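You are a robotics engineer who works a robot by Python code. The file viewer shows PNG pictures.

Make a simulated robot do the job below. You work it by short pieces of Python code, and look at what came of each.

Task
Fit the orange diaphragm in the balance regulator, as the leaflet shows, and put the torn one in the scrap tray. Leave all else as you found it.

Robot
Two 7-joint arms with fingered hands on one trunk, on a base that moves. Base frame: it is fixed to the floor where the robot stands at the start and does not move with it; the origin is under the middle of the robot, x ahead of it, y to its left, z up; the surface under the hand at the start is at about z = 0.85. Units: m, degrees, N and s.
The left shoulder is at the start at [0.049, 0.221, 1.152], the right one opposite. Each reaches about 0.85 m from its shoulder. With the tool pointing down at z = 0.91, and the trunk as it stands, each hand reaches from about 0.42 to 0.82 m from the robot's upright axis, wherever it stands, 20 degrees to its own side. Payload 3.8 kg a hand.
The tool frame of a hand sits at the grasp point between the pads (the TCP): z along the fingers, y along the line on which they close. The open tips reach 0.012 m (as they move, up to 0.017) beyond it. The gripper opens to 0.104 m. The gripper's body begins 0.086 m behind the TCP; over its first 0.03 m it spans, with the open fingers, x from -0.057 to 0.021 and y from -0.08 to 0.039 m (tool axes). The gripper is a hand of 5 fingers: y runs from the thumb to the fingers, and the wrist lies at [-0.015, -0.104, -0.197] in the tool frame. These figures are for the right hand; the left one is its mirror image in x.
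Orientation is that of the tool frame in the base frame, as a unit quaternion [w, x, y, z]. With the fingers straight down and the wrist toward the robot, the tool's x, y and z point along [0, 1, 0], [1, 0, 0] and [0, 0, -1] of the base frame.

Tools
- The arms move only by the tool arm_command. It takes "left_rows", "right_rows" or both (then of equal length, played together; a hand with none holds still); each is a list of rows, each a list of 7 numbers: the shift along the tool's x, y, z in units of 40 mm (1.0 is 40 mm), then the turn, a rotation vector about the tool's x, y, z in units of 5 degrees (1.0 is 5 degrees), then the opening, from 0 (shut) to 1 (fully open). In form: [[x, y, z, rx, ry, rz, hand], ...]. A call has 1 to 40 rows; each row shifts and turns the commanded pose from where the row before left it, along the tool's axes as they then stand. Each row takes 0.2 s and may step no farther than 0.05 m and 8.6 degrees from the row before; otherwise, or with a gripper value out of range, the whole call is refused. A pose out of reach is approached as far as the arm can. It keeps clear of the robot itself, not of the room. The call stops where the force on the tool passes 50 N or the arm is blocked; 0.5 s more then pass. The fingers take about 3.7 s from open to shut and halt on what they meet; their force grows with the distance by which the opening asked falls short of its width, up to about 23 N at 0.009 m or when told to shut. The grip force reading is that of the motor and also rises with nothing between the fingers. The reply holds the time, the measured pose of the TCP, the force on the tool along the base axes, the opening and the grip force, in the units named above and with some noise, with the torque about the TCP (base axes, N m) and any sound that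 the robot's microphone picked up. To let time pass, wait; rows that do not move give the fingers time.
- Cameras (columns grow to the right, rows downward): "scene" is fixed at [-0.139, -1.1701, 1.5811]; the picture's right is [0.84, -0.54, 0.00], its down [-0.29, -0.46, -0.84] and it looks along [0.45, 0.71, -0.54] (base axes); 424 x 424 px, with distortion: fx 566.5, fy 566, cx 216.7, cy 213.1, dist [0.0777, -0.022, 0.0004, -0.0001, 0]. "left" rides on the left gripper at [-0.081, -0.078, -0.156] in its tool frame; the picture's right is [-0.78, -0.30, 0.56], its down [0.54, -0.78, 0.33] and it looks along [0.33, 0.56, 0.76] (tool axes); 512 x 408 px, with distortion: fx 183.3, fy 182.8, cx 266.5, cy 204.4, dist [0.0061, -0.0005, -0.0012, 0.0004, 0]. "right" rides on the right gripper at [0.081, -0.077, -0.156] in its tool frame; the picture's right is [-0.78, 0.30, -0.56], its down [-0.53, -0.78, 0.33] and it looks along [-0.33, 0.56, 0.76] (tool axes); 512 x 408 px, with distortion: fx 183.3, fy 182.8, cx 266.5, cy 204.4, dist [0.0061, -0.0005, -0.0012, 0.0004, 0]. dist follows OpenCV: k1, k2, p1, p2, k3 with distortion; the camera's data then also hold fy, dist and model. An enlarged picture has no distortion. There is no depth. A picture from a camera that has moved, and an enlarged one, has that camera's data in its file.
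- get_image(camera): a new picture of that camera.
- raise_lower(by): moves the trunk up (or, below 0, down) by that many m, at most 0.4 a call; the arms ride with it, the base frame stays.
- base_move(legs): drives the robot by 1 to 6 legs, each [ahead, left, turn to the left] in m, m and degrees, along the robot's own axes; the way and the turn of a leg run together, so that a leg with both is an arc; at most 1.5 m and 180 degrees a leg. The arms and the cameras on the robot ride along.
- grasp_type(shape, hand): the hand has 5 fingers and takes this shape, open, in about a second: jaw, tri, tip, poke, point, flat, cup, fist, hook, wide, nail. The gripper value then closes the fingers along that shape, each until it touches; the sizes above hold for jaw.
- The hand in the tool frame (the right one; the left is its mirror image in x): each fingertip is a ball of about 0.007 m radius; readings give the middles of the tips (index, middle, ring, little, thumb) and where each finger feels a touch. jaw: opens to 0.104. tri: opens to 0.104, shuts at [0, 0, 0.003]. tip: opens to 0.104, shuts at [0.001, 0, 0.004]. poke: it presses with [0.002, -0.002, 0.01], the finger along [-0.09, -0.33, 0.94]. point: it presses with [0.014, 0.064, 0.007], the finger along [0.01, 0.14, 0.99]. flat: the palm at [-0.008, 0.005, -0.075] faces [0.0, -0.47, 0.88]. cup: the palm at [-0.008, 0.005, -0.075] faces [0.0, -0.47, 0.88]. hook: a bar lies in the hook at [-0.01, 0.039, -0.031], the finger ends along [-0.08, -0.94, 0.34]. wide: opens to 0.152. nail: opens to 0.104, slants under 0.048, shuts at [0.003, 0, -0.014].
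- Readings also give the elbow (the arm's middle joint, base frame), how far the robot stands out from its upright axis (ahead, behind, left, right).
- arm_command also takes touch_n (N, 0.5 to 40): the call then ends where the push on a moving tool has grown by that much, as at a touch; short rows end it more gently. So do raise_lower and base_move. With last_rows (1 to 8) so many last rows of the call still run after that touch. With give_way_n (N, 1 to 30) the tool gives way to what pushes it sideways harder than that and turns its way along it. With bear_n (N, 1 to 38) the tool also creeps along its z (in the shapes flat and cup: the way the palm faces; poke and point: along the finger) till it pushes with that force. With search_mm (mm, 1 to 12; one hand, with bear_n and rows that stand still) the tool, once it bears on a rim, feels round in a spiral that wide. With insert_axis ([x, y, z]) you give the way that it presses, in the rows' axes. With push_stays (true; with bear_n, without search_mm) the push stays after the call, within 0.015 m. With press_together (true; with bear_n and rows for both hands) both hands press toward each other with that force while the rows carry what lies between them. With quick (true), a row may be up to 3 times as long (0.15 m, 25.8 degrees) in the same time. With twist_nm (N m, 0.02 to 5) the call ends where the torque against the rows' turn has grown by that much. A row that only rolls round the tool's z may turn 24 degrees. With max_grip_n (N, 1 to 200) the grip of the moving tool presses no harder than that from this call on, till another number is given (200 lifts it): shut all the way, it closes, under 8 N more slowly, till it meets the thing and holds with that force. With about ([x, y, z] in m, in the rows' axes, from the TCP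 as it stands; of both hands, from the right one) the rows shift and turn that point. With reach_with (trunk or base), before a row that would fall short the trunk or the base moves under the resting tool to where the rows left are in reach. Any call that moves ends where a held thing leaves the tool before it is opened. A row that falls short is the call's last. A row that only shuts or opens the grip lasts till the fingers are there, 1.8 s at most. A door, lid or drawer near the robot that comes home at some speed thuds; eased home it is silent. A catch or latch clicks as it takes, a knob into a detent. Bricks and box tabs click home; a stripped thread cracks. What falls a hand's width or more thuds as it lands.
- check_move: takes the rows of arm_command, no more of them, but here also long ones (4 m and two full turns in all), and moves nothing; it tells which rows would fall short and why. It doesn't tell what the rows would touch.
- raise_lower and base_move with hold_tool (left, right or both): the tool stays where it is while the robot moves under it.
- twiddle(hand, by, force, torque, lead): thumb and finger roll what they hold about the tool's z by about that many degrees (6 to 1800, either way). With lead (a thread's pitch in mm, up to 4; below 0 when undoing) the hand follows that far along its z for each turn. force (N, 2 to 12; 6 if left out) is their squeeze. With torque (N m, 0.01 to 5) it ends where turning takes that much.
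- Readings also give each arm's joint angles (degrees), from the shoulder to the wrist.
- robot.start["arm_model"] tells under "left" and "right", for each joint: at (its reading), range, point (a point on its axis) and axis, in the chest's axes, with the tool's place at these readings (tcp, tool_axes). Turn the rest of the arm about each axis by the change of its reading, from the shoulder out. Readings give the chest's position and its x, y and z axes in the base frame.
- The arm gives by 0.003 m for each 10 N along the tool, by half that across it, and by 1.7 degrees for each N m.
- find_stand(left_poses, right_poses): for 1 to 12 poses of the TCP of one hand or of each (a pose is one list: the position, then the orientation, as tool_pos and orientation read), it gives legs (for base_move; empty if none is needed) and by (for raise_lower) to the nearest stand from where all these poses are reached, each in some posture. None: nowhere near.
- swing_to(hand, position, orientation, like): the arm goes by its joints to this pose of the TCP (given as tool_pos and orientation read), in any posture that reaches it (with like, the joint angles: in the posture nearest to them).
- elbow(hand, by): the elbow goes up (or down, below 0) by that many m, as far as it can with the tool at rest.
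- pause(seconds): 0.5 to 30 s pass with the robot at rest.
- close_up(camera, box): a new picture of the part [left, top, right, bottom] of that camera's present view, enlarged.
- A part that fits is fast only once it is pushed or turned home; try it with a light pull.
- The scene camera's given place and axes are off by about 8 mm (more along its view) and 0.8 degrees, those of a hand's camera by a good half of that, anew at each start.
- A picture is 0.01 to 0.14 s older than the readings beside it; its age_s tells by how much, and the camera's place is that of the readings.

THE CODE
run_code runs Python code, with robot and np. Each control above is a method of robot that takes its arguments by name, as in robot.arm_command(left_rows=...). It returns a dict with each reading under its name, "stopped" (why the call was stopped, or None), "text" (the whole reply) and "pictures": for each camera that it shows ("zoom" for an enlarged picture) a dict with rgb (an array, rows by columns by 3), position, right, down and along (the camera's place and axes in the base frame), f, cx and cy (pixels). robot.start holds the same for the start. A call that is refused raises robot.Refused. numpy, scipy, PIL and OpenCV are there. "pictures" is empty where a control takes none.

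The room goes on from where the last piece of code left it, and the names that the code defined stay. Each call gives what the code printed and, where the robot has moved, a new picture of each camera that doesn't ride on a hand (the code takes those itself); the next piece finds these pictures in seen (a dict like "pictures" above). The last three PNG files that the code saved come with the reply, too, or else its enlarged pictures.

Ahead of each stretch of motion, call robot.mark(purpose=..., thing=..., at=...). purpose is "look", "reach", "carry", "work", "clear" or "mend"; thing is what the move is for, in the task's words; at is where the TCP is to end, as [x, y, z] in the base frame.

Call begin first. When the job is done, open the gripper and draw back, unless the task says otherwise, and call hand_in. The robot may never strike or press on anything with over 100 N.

Request:
begin()

```text
The code runs in /workdir/runs/start0.
time: 0.0
left_tool_pos: [0.4949, -0.0505, 1.1701]
left_orientation: [0.001, 0.707, 0.707, 0.001]
left_contact_force: [-0.4, 0.2, -0.8]
left_torque: [-0.03, -0.02, 0.05]
left_grip_width: 0.1037
left_grasp_force: 0.0
left_shape: jaw
left_fingertips: [[-0.0065, 0.0579, 0.003], [0.0111, 0.0585, 0.0047], [0.0279, 0.0602, -0.0001], [0.0429, 0.0568, -0.0188], [-0.0003, -0.0591, 0.0017]]
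left_joint angles: [102.7, 8.5, -58.7, 90.9, 55.8, -112.4, 66.5]
left_elbow: [0.3385, 0.2385, 1.1936]
right_tool_pos: [0.3712, -0.4675, 1.1798]
right_orientation: [-0.001, 0.707, 0.707, 0.0]
right_contact_force: [-0.1, -0.1, -0.6]
right_torque: [-0.01, -0.03, 0.0]
right_grip_width: 0.1039
right_grasp_force: 0.1
right_shape: jaw
right_fingertips: [[0.0064, 0.0574, 0.0034], [-0.0112, 0.0587, 0.004], [-0.0274, 0.0586, 0.0004], [-0.043, 0.0562, -0.0192], [0.0007, -0.0584, 0.0021]]
right_joint angles: [24.7, 74.3, 38.5, 109.5, 81.2, -111.3, 10.1]
right_elbow: [0.0885, -0.5073, 1.0997]
trunk travel left (down, up): [-0.23, 0.226]
robot x, y, heading: [-0.0012, -0.0007, 0.1]
stands out: [0.571, 0.316, 0.308, 0.57]
chest position: [0.01, 0.0007, 1.1574]
chest axes: [[0.9908, 0.0, -0.1353], [0.0, 1.0, 0.0001], [0.1353, -0.0001, 0.9908]]
at 0 s; pictures: scene
```

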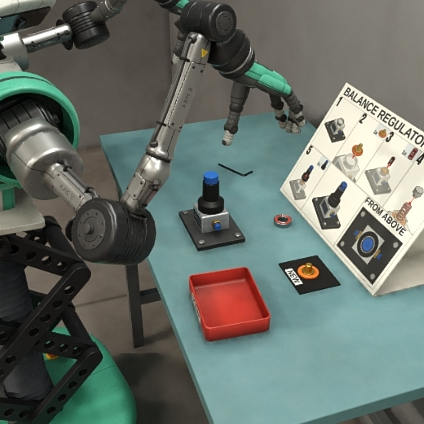

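```python
from PIL import Image
import cv2
print(robot.start.keys())
print(robot.start['pictures'].keys())
def save(p,name,scale=1):
    im=Image.fromarray(p['rgb'])
    if scale!=1: im=im.resize((int(im.width*scale),int(im.height*scale)),Image.LANCZOS)
    im.save(name)
r=robot.close_up(camera='scene',box=[274,75,424,300])
print(r['text'])
z=r['pictures']['zoom']; print({k:v for k,v in z.items() if k!='rgb'}, z['rgb'].shape)
save(z,'a.png',2)
for c in ['left','right']:
    r=robot.get_image(camera=c); p=r['pictures'][c]; save(p,c+'.png',2)
    print({k:v for k,v in p.items() if k!='rgb'})
```

```text
dict_keys(['stopped', 'text', 'time', 'left_tool_pos', 'left_orientation', 'left_contact_force', 'left_torque', 'left_grip_width', 'left_grasp_force', 'left_shape', 'left_fingertips', 'left_joint angles', 'left_elbow', 'right_tool_pos', 'right_orientation', 'right_contact_force', 'right_torque', 'right_grip_width', 'right_grasp_force', 'right_shape', 'right_fingertips', 'right_joint angles', 'right_elbow', 'trunk travel left (down, up)', 'robot x, y, heading', 'stands out', 'chest position', 'chest axes', 'pictures', 'arm_model'])
dict_keys(['scene', 'right', 'left'])
1.89 times; it has an f, cx and cy of its own
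{'position': array([-0.139 , -1.1701,  1.5811]), 'right': array([ 0.8434, -0.5373,  0.    ]), 'down': array([-0.2912, -0.4571, -0.8404]), 'along': array([ 0.4515,  0.7088, -0.542 ]), 'f': 1071.0, 'cx': 18.5, 'cy': 259.9, 'age_s': 0.038} (424, 424, 3)
{'position': array([ 0.417 , -0.132 ,  1.3262]), 'right': array([-0.2965, -0.7745, -0.5589]), 'down': array([-0.7769,  0.536 , -0.3305]), 'along': array([ 0.5555,  0.3362, -0.7605]), 'f': 183.3, 'cx': 266.5, 'cy': 204.4, 'fy': 182.8, 'dist': array([ 0.0061, -0.0005, -0.0012,  0.0004,  0.    ]), 'model': 'radial', 'age_s': 0.047}
{'position': array([ 0.2937, -0.3857,  1.3356]), 'right': array([ 0.2968, -0.7752,  0.5576]), 'down': array([-0.7766, -0.5357, -0.3314]), 'along': array([ 0.5557, -0.3347, -0.761 ]), 'f': 183.3, 'cx': 266.5, 'cy': 204.4, 'fy': 182.8, 'dist': array([ 0.0061, -0.0005, -0.0012,  0.0004,  0.    ]), 'model': 'radial', 'age_s': 0.043}
at 0 s; pictures: a.png, left.png, right.png
```

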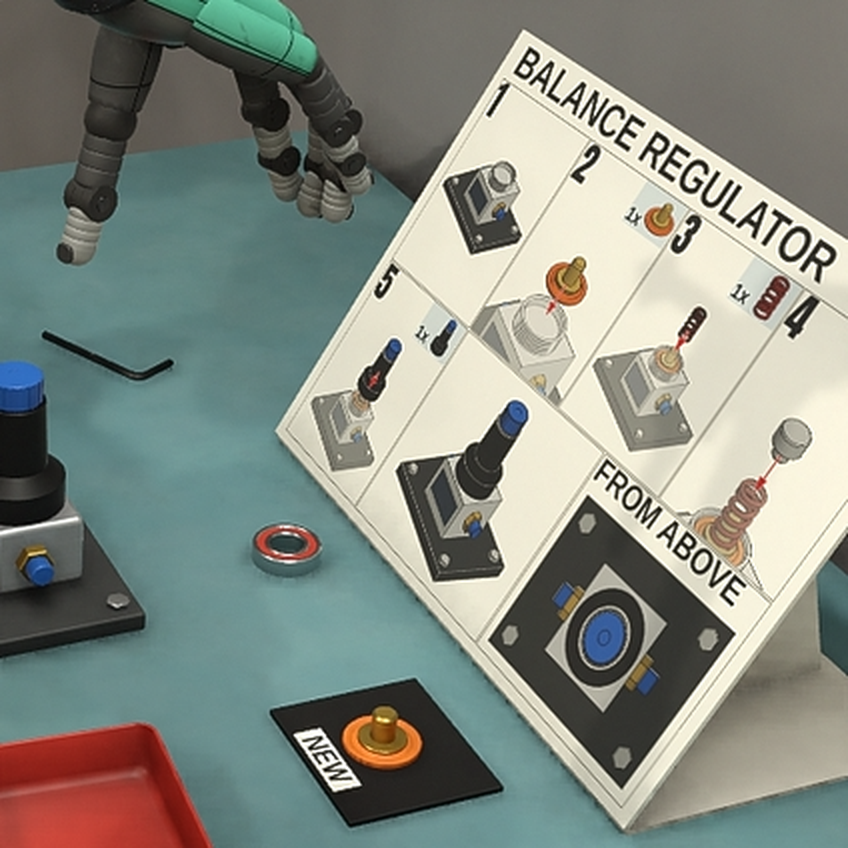

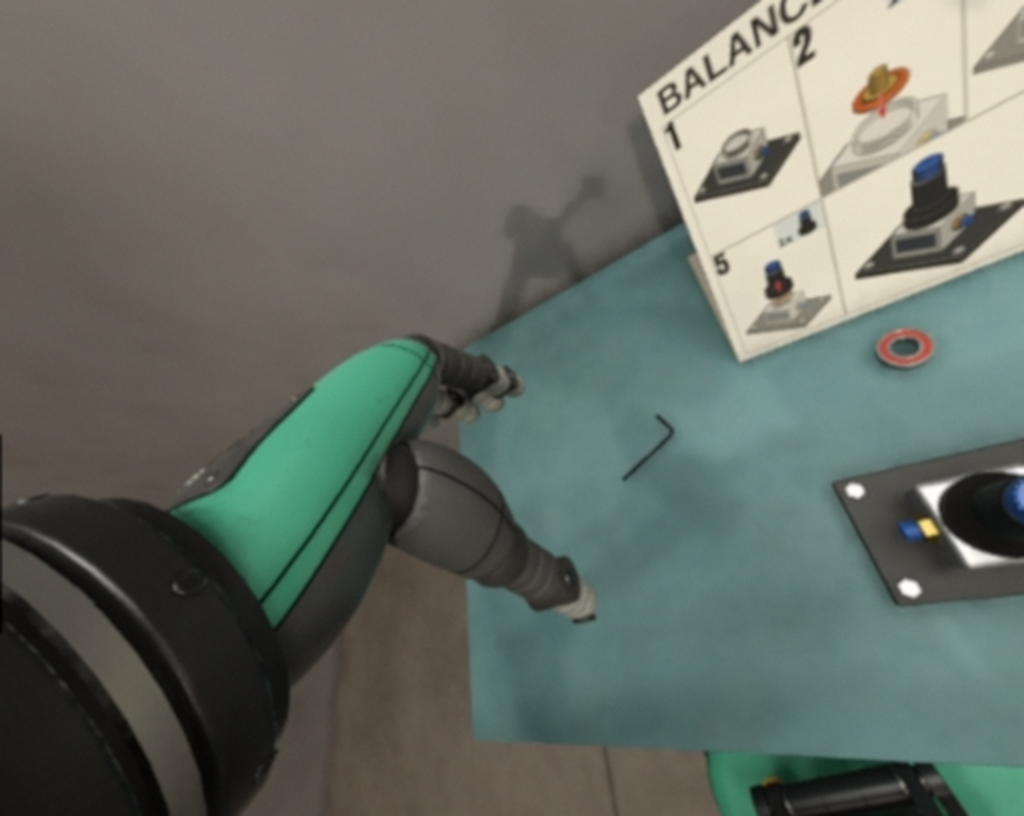

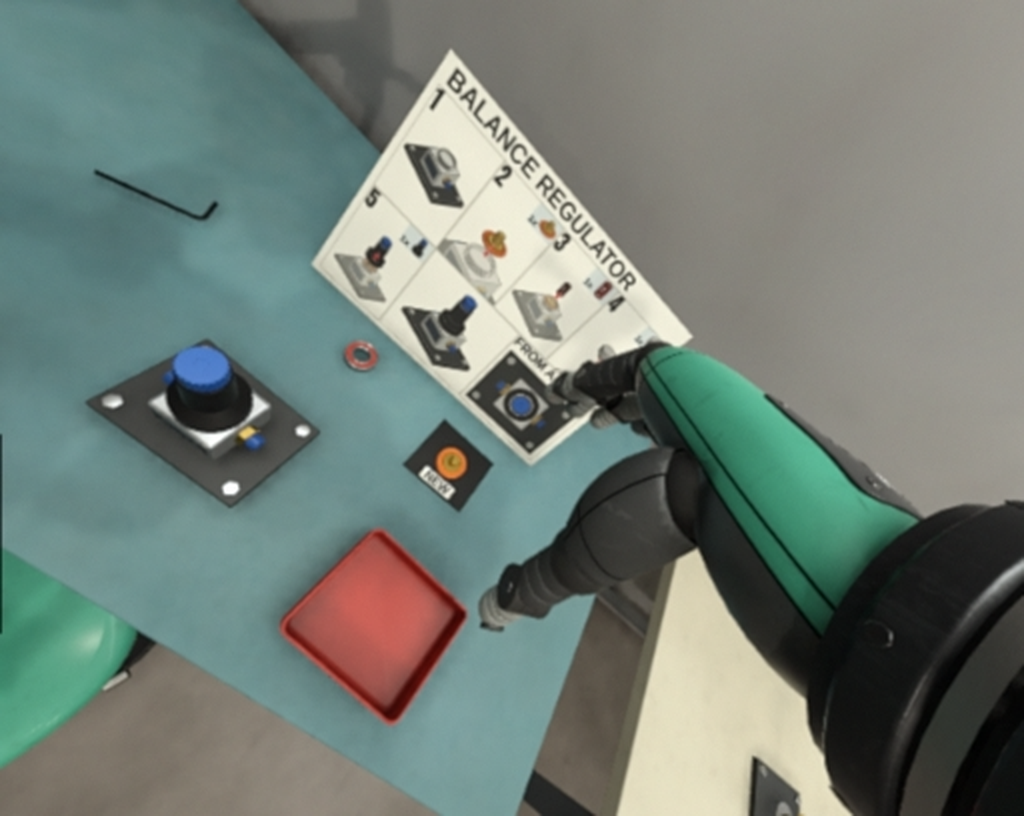

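```python
def zoom(cam,box,name,scale=2):
    r=robot.close_up(camera=cam,box=[float(b) for b in box]); z=r['pictures']['zoom']; save(z,name,scale); return z
z=zoom('scene',[310,105,385,180],'a.png')
z=zoom('scene',[349,120,424,195],'b.png')
z=zoom('scene',[280,155,355,230],'c.png')
```

```text
at 0 s; pictures: a.png, b.png, c.png
```

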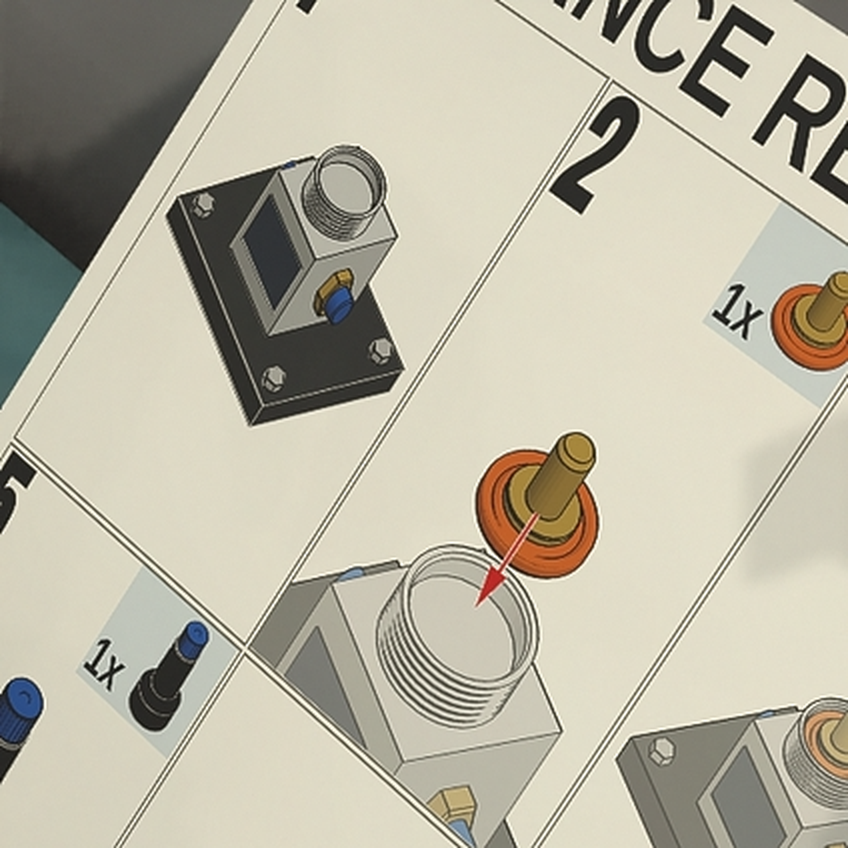

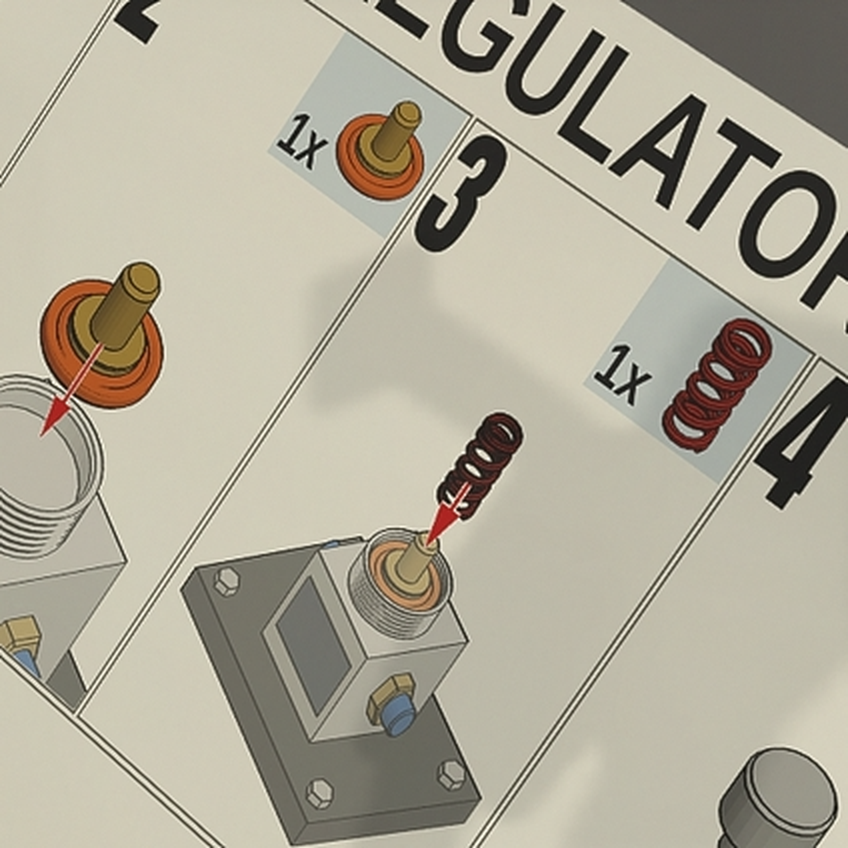

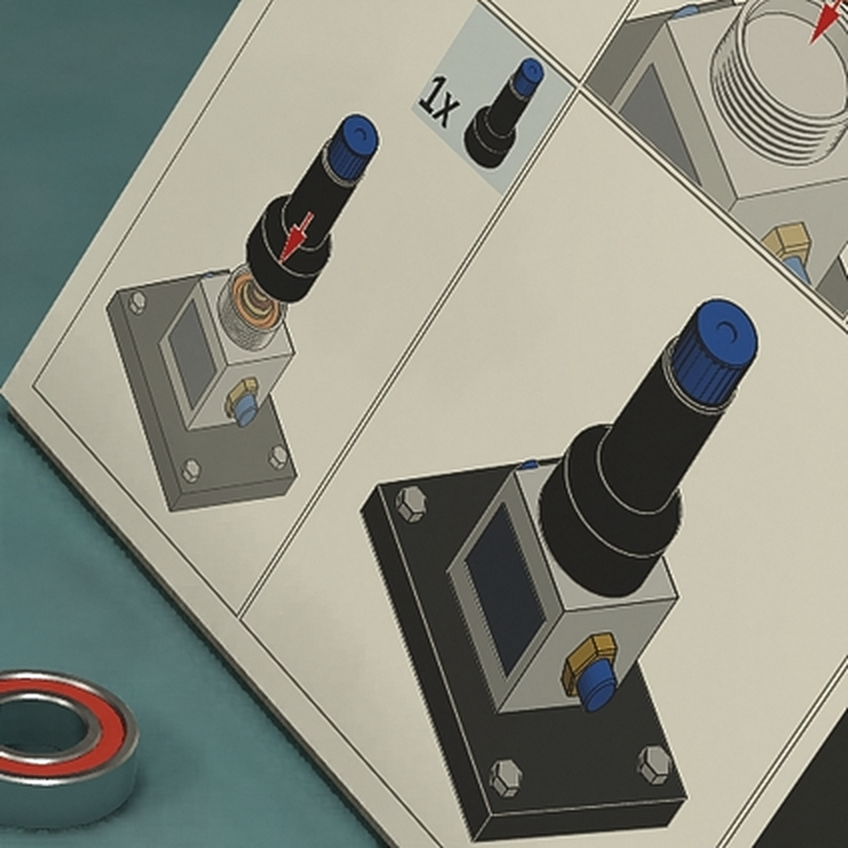

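```python
z=zoom('scene',[364,170,424,230],'a.png')
z=zoom('scene',[170,165,255,250],'b.png')
z=zoom('scene',[275,240,345,310],'c.png')
```

```text
at 0 s; pictures: a.png, b.png, c.png
```

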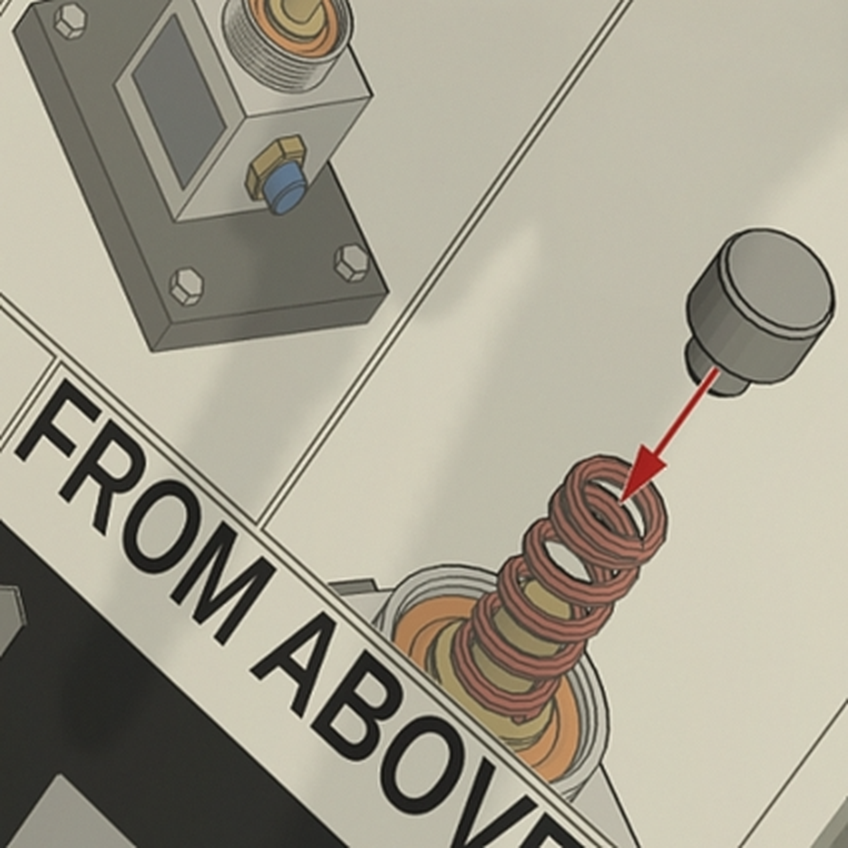

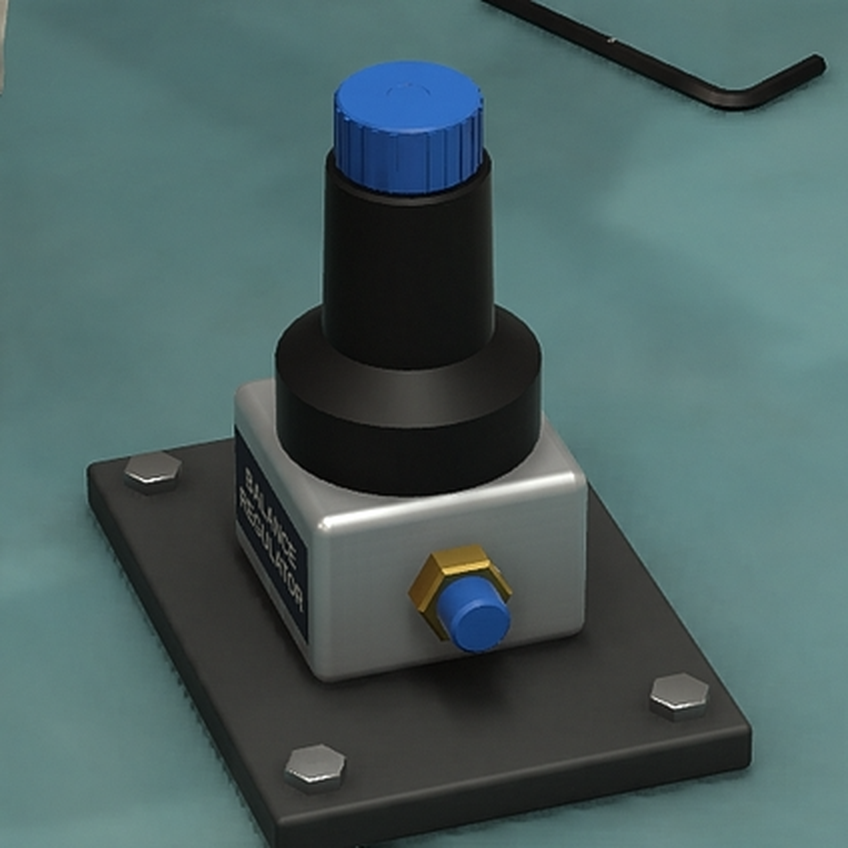

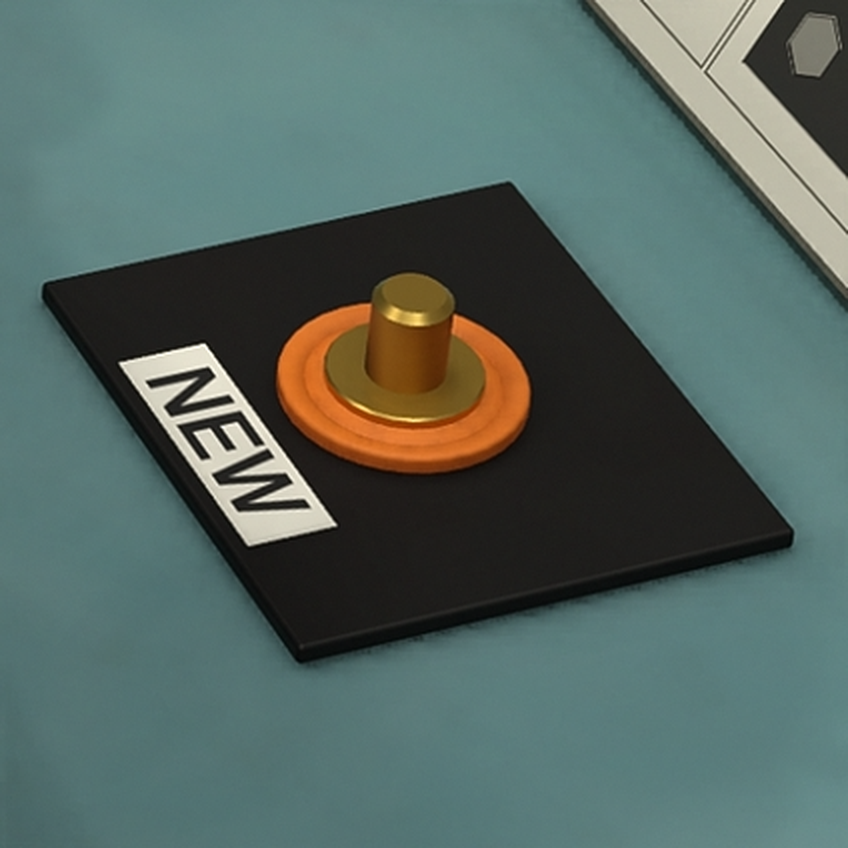

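```python
z=zoom('right',[150,20,350,180],'a.png')
z=zoom('right',[35,155,165,259],'b.png')
z=zoom('right',[250,120,350,200],'c.png')
```

```text
at 0 s; pictures: a.png, b.png, c.png
```

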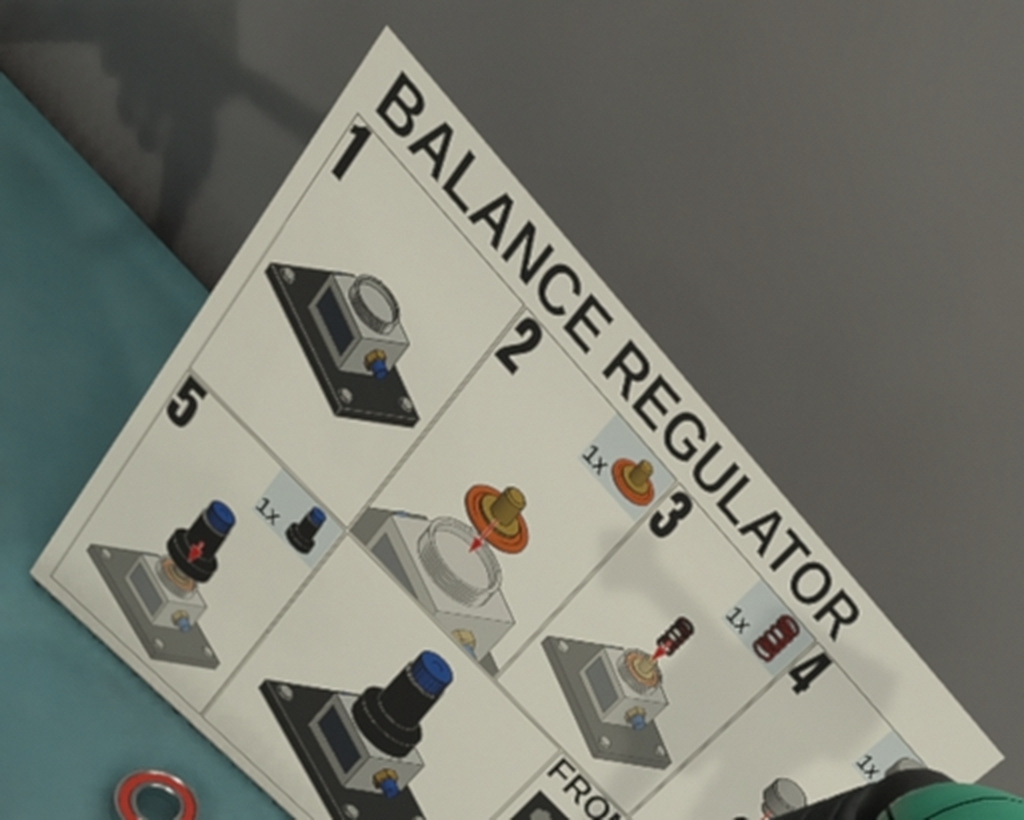

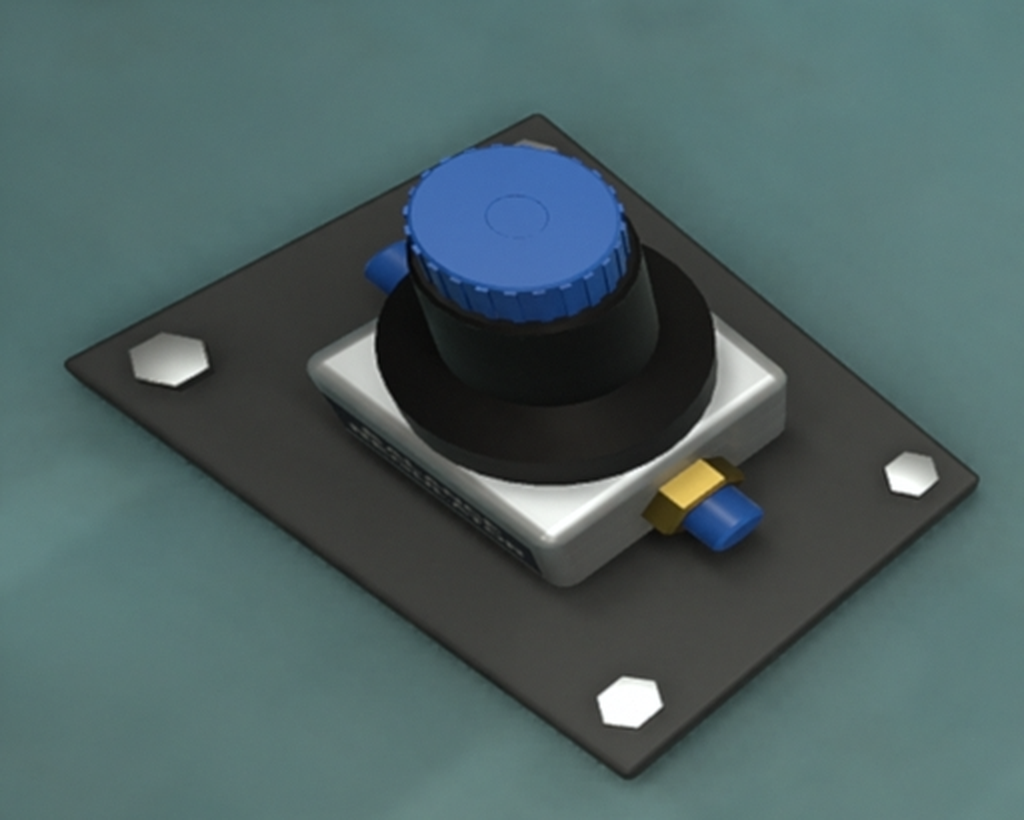

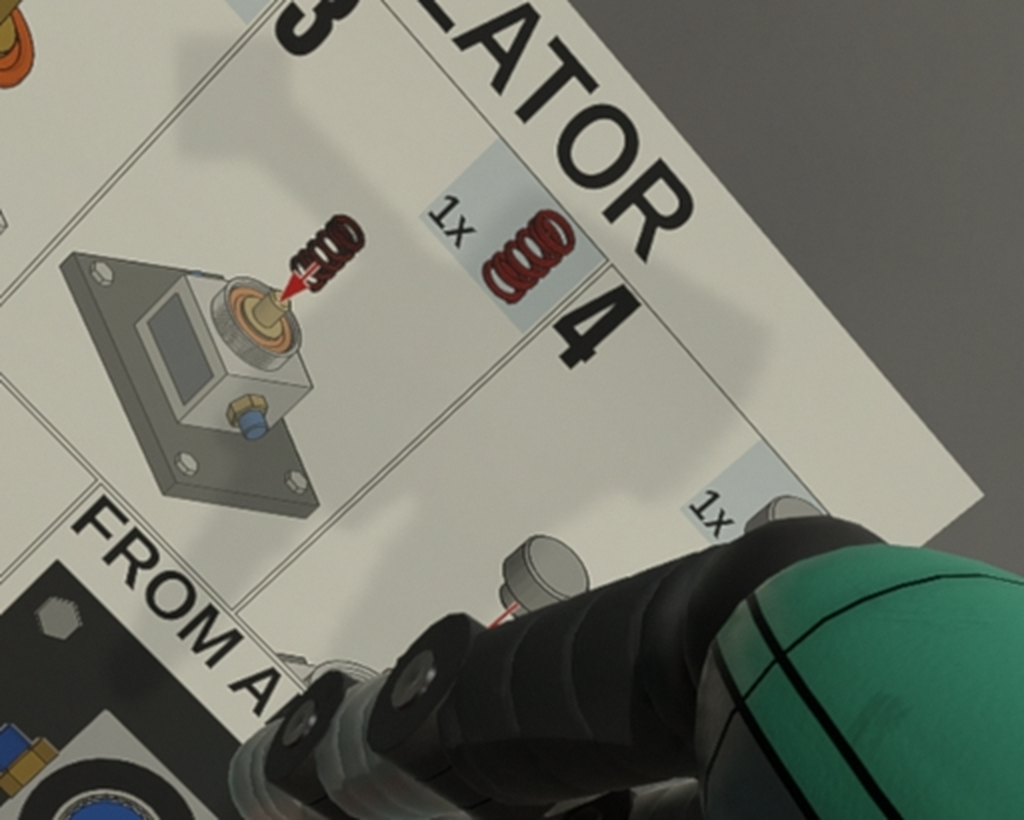

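```python
from scipy.spatial.transform import Rotation as Rot
from scipy.optimize import least_squares
P={}
last=dict(robot.start)
def quatR(q): return Rot.from_quat([q[1],q[2],q[3],q[0]]).as_matrix()
def Rquat(R):
    q=Rot.from_matrix(R).as_quat(); return [float(q[3]),float(q[0]),float(q[1]),float(q[2])]
def zoom(cam,box,key,scale=2,sv=True):
    r=robot.close_up(camera=cam,box=[float(b) for b in box]); z=dict(r['pictures']['zoom']); z['cam']=cam; z['scale']=scale; P[key]=z
    if sv: save(z,key+'.png',scale)
    return z
def ray(p,u,v):
    s=p.get('scale',1); u=(u+0.5)/s-0.5; v=(v+0.5)/s-0.5
    d=p['right']*(u-p['cx'])/p['f']+p['down']*(v-p['cy'])/p.get('fy',p['f'])+p['along']
    return np.array(p['position']),d/np.linalg.norm(d)
def proj(p,X):
    d=np.array(X)-p['position']; s=p.get('scale',1)
    u=p['cx']+p['f']*(d@p['right'])/(d@p['along']); v=p['cy']+p.get('fy',p['f'])*(d@p['down'])/(d@p['along'])
    return np.stack([(u+0.5)*s-0.5,(v+0.5)*s-0.5],-1)
def tri(rays):
    A=np.zeros((3,3));b=np.zeros(3)
    for o,d in rays:
        M=np.eye(3)-np.outer(d,d);A+=M;b+=M@o
    X=np.linalg.solve(A,b)
    return X,[round(float(np.linalg.norm(np.cross(X-o,d))),4) for o,d in rays]
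def onz(p,u,v,z):
    o,d=ray(p,u,v); return o+d*(z-o[2])/d[2]
np.set_printoptions(precision=4,suppress=True,linewidth=150)
zoom('scene',[168,165,256,253],'s0')
zoom('right',[35,155,165,259],'r0')
zoom('left',[402,214,512,302],'l0')
print(robot.start['arm_model'])
```

```text
{'left': {'at': [102.66, 8.48, -58.74, 90.86, 55.78, -112.39, 66.46], 'range': [[-66.0, 170.0], [-23.0, 147.0], [-147.0, 147.0], [2.0, 144.0], [-164.0, 164.0], [-115.0, 115.0], [-172.0, 172.0]], 'point': [[0.0397, 0.1522, 0.0002], [0.0397, 0.2213, 0.0002], [0.1242, 0.2342, 0.0192], [0.3218, 0.2393, 0.0794], [0.3498, 0.1544, 0.1417], [0.3486, -0.0347, 0.2601], [0.3873, -0.0346, 0.221]], 'axis': [[0.0, -1.0, 0.0001], [-0.2194, 0.0001, 0.9756], [-0.965, -0.1475, -0.217], [0.2622, -0.5134, -0.8171], [0.0053, 0.8475, -0.5308], [-0.6505, -0.4002, -0.6455], [-0.7042, -0.0004, 0.71]], 'slides': [False, False, False, False, False, False, False], 'tcp': [0.4787, -0.0496, 0.0788], 'tool_axes': [[-0.0009, 1.0, -0.0004], [0.9908, 0.001, 0.1352], [0.1352, -0.0002, -0.9908]]}, 'right': {'at': [24.67, 74.27, 38.52, 109.54, 81.25, -111.28, 10.05], 'range': [[-66.0, 170.0], [-23.0, 147.0], [-147.0, 147.0], [2.0, 144.0], [-164.0, 164.0], [-115.0, 115.0], [-172.0, 172.0]], 'point': [[0.0397, -0.1519, 0.0002], [0.0397, -0.2209, 0.0003], [0.0496, -0.3053, -0.0213], [0.0864, -0.507, -0.0459], [0.1357, -0.5184, 0.0507], [0.224, -0.4821, 0.2522], [0.2628, -0.4821, 0.2132]], 'axis': [[0.0, -1.0, 0.0001], [-0.9086, 0.0, -0.4176], [0.1132, -0.9626, -0.2462], [-0.8804, -0.2121, 0.4243], [0.3962, 0.1629, 0.9036], [0.1237, -0.9846, 0.1233], [0.7039, -0.0005, -0.7103]], 'slides': [False, False, False, False, False, False, False], 'tcp': [0.3541, -0.4672, 0.0709], 'tool_axes': [[0.0003, 1.0, -0.0004], [0.9909, -0.0002, 0.1348], [0.1348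, -0.0005, -0.9909]]}}
at 0 s; pictures: s0.png, r0.png, l0.png
```

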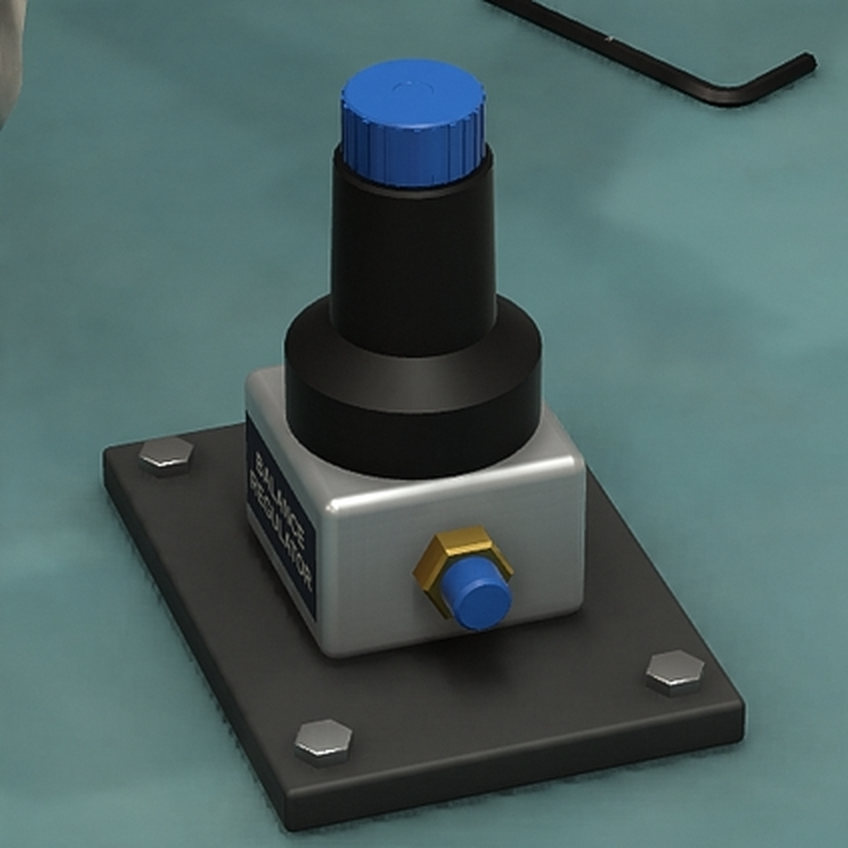

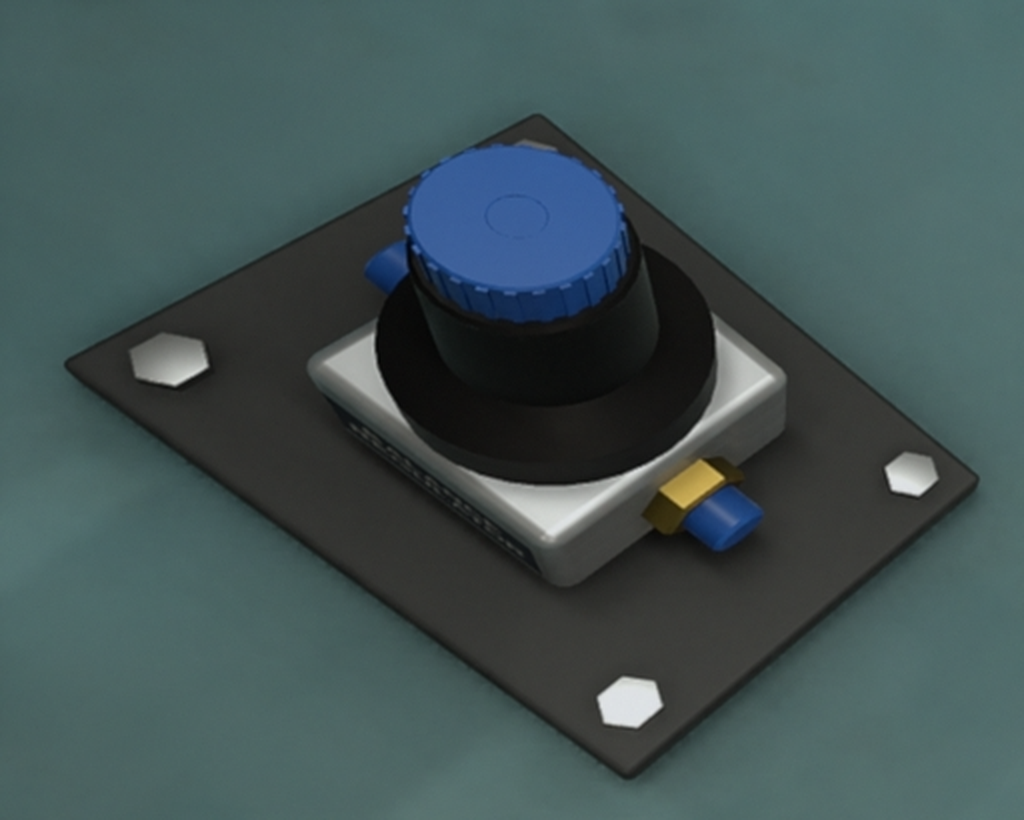

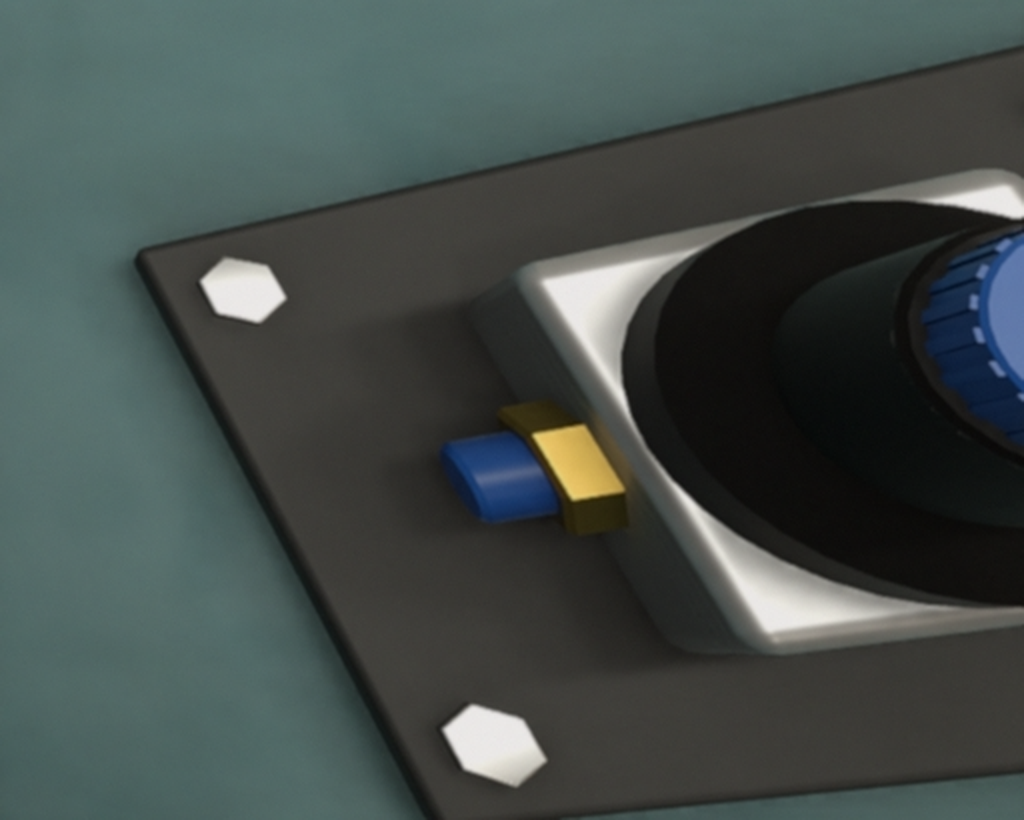

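```python
obs=[('s0','NL',166,451),('s0','NR',324,736),('s0','FR',675,665),('s0','K',414,94),
('r0','NL',169,359),('r0','NR',630,702),('r0','FR',912,473),('r0','K',517,216),('l0','FL',243,290),('l0','NL',495,745)]
for n in ['NL','NR','FR','K']:
    print(n,tri([ray(P[k],u,v) for k,m,u,v in obs if m==n]))
print(onz(P['l0'],243,290,0.865))
zoom('scene',[275,240,345,310],'s1')
zoom('right',[182,198,267,266],'r1')
zoom('right',[130,255,270,367],'r2')
```

```text
NL (array([ 0.3807, -0.1963,  0.871 ]), [0.0125, 0.0092, 0.0062])
NR (array([ 0.3518, -0.3241,  0.8791]), [0.0086, 0.0086])
FR (array([ 0.4341, -0.3406,  0.8751]), [0.0088, 0.0088])
K (array([ 0.4074, -0.2721,  0.9985]), [0.0095, 0.0095])
[ 0.4601 -0.2089  0.865 ]
at 0 s; pictures: s1.png, r1.png, r2.png
```

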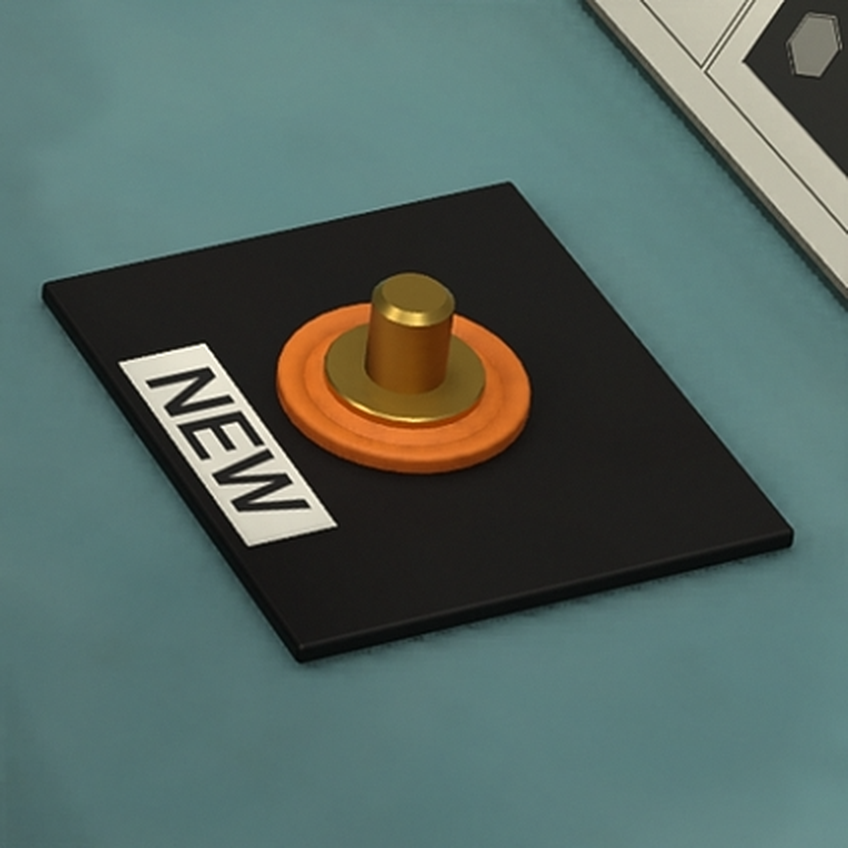

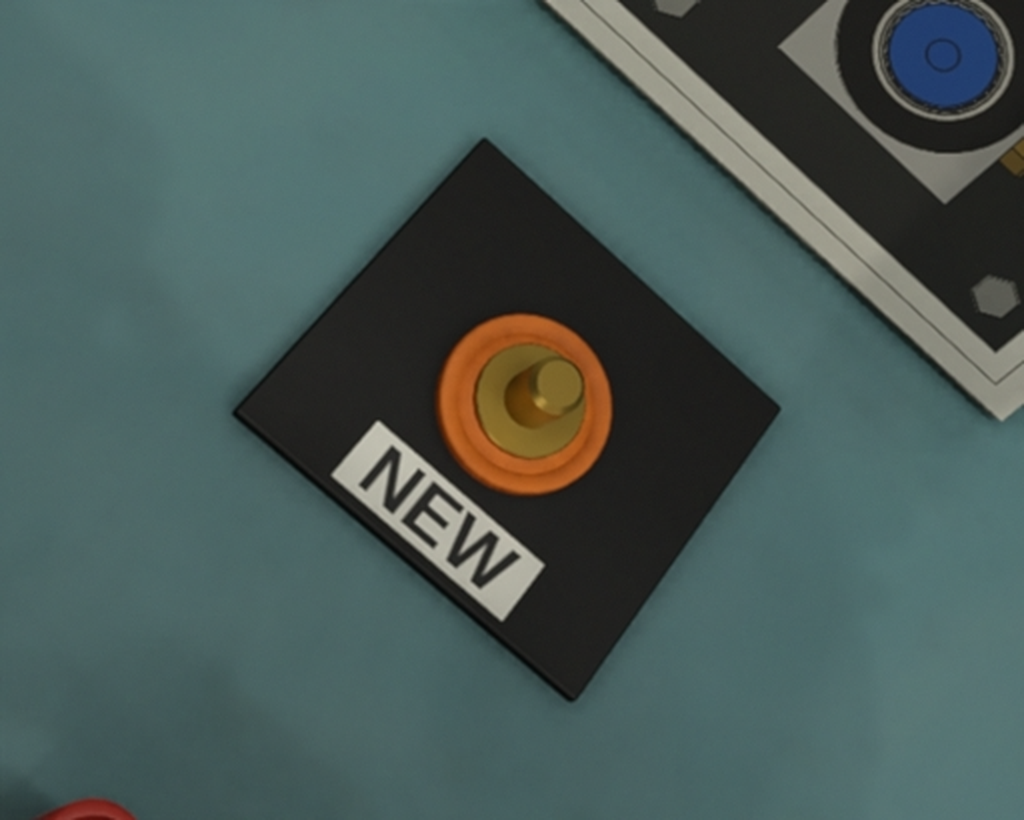

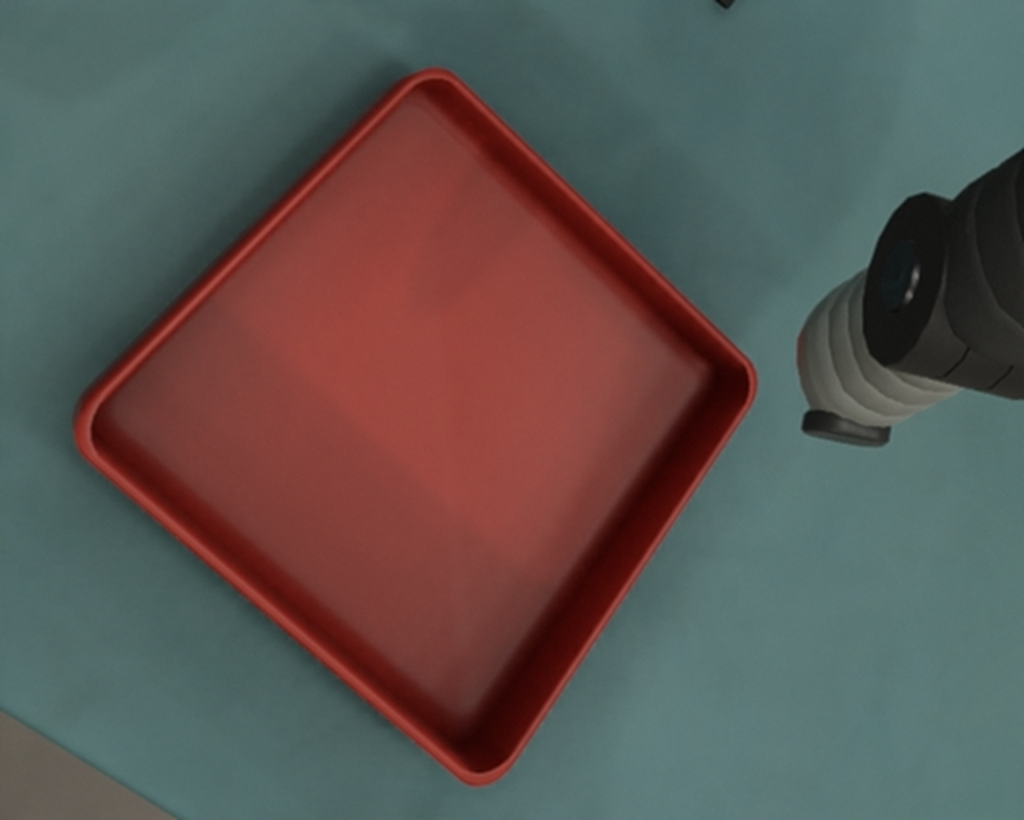

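```python
zoom('scene',[205,75,365,235],'s3')
zoom('right',[35,15,260,195],'r3')
zoom('left',[250,40,512,250],'l3')
```

```text
at 0 s; pictures: s3.png, r3.png, l3.png
```

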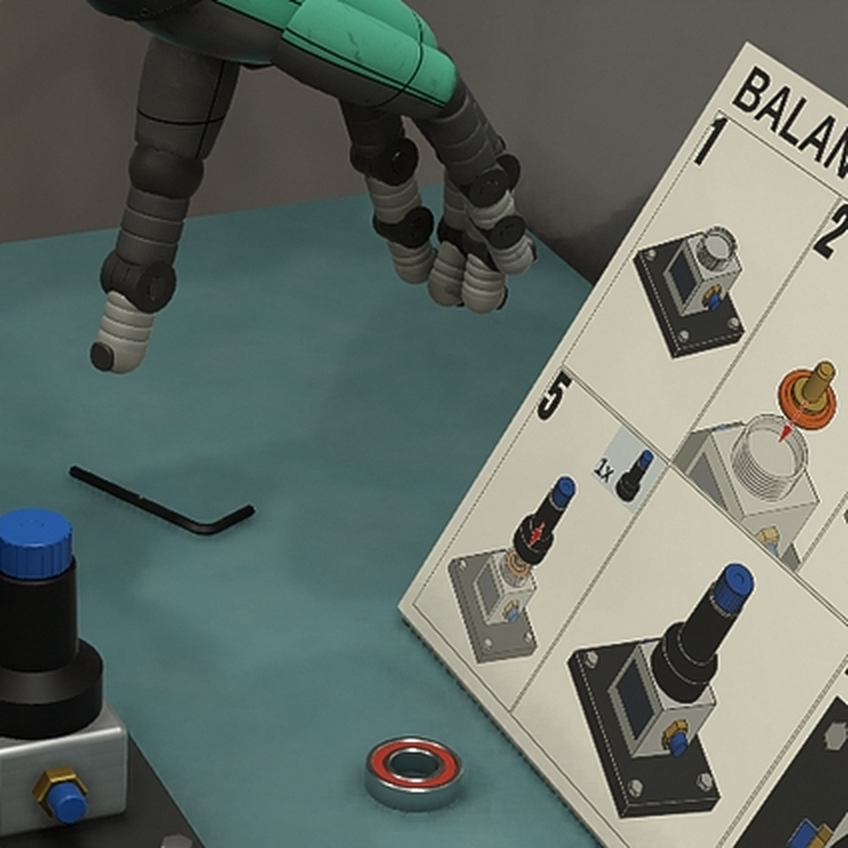

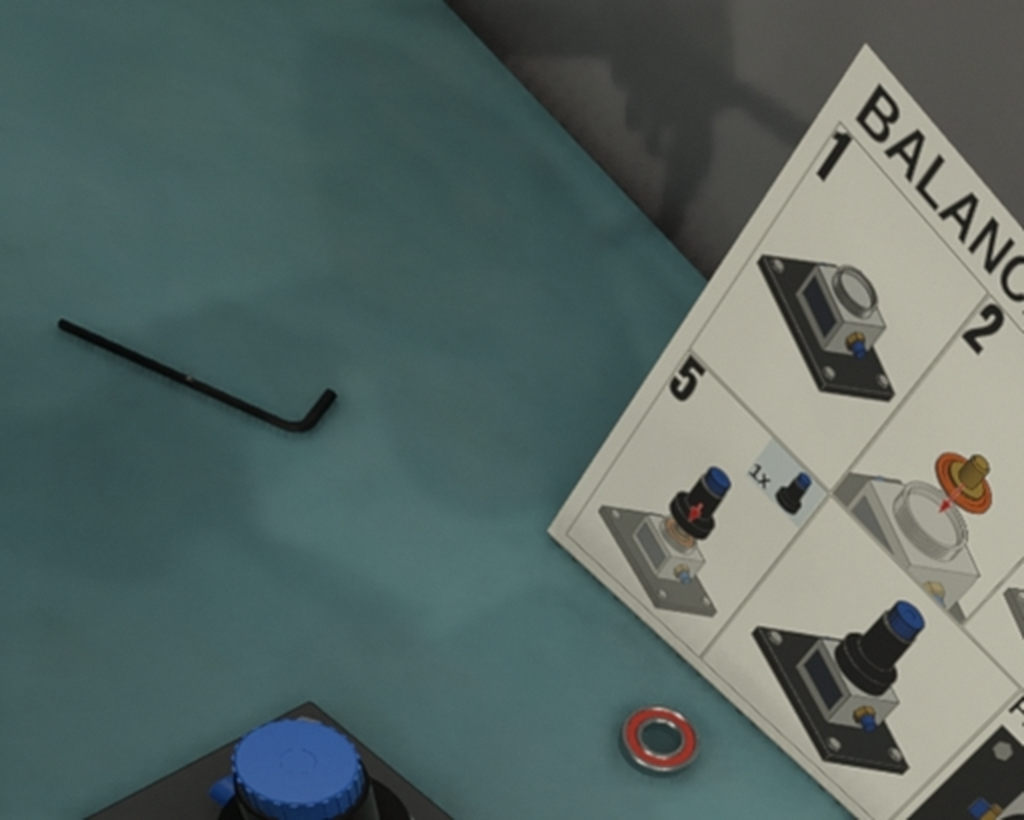

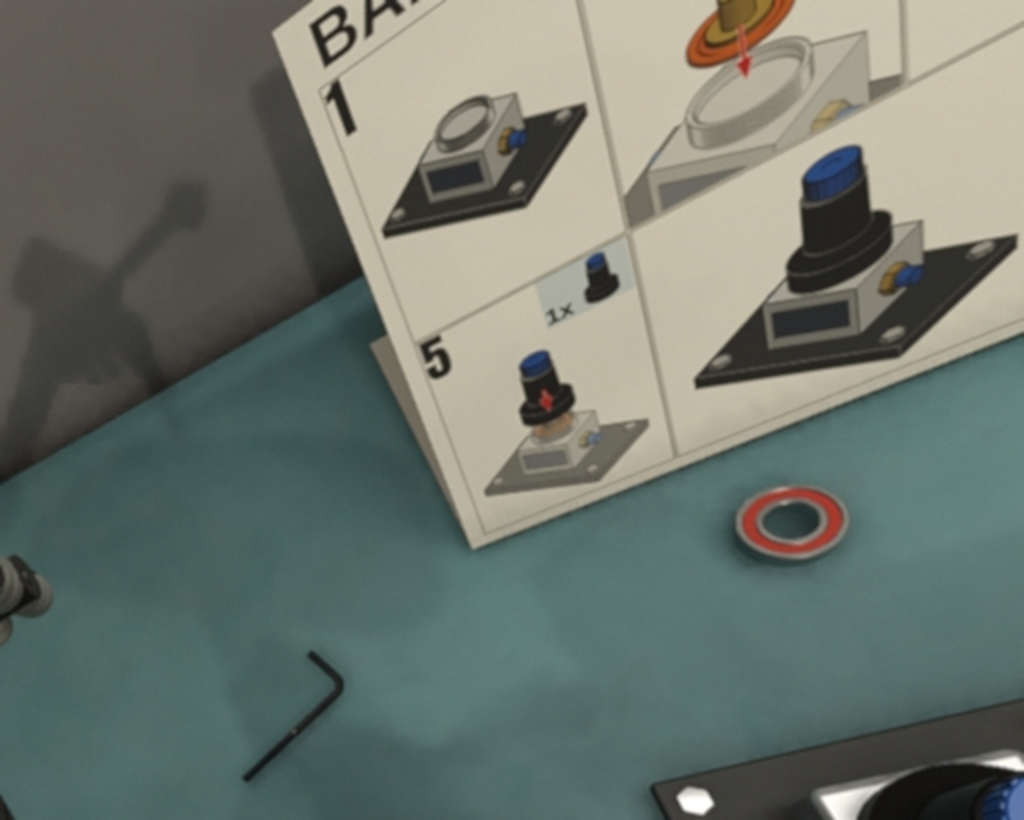

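```python
zoom('scene',[180,255,280,355],'s2')
zoom('scene',[324,200,424,300],'s4')
zoom('right',[340,340,425,408],'r4')
```

```text
at 0 s; pictures: s2.png, s4.png, r4.png
```

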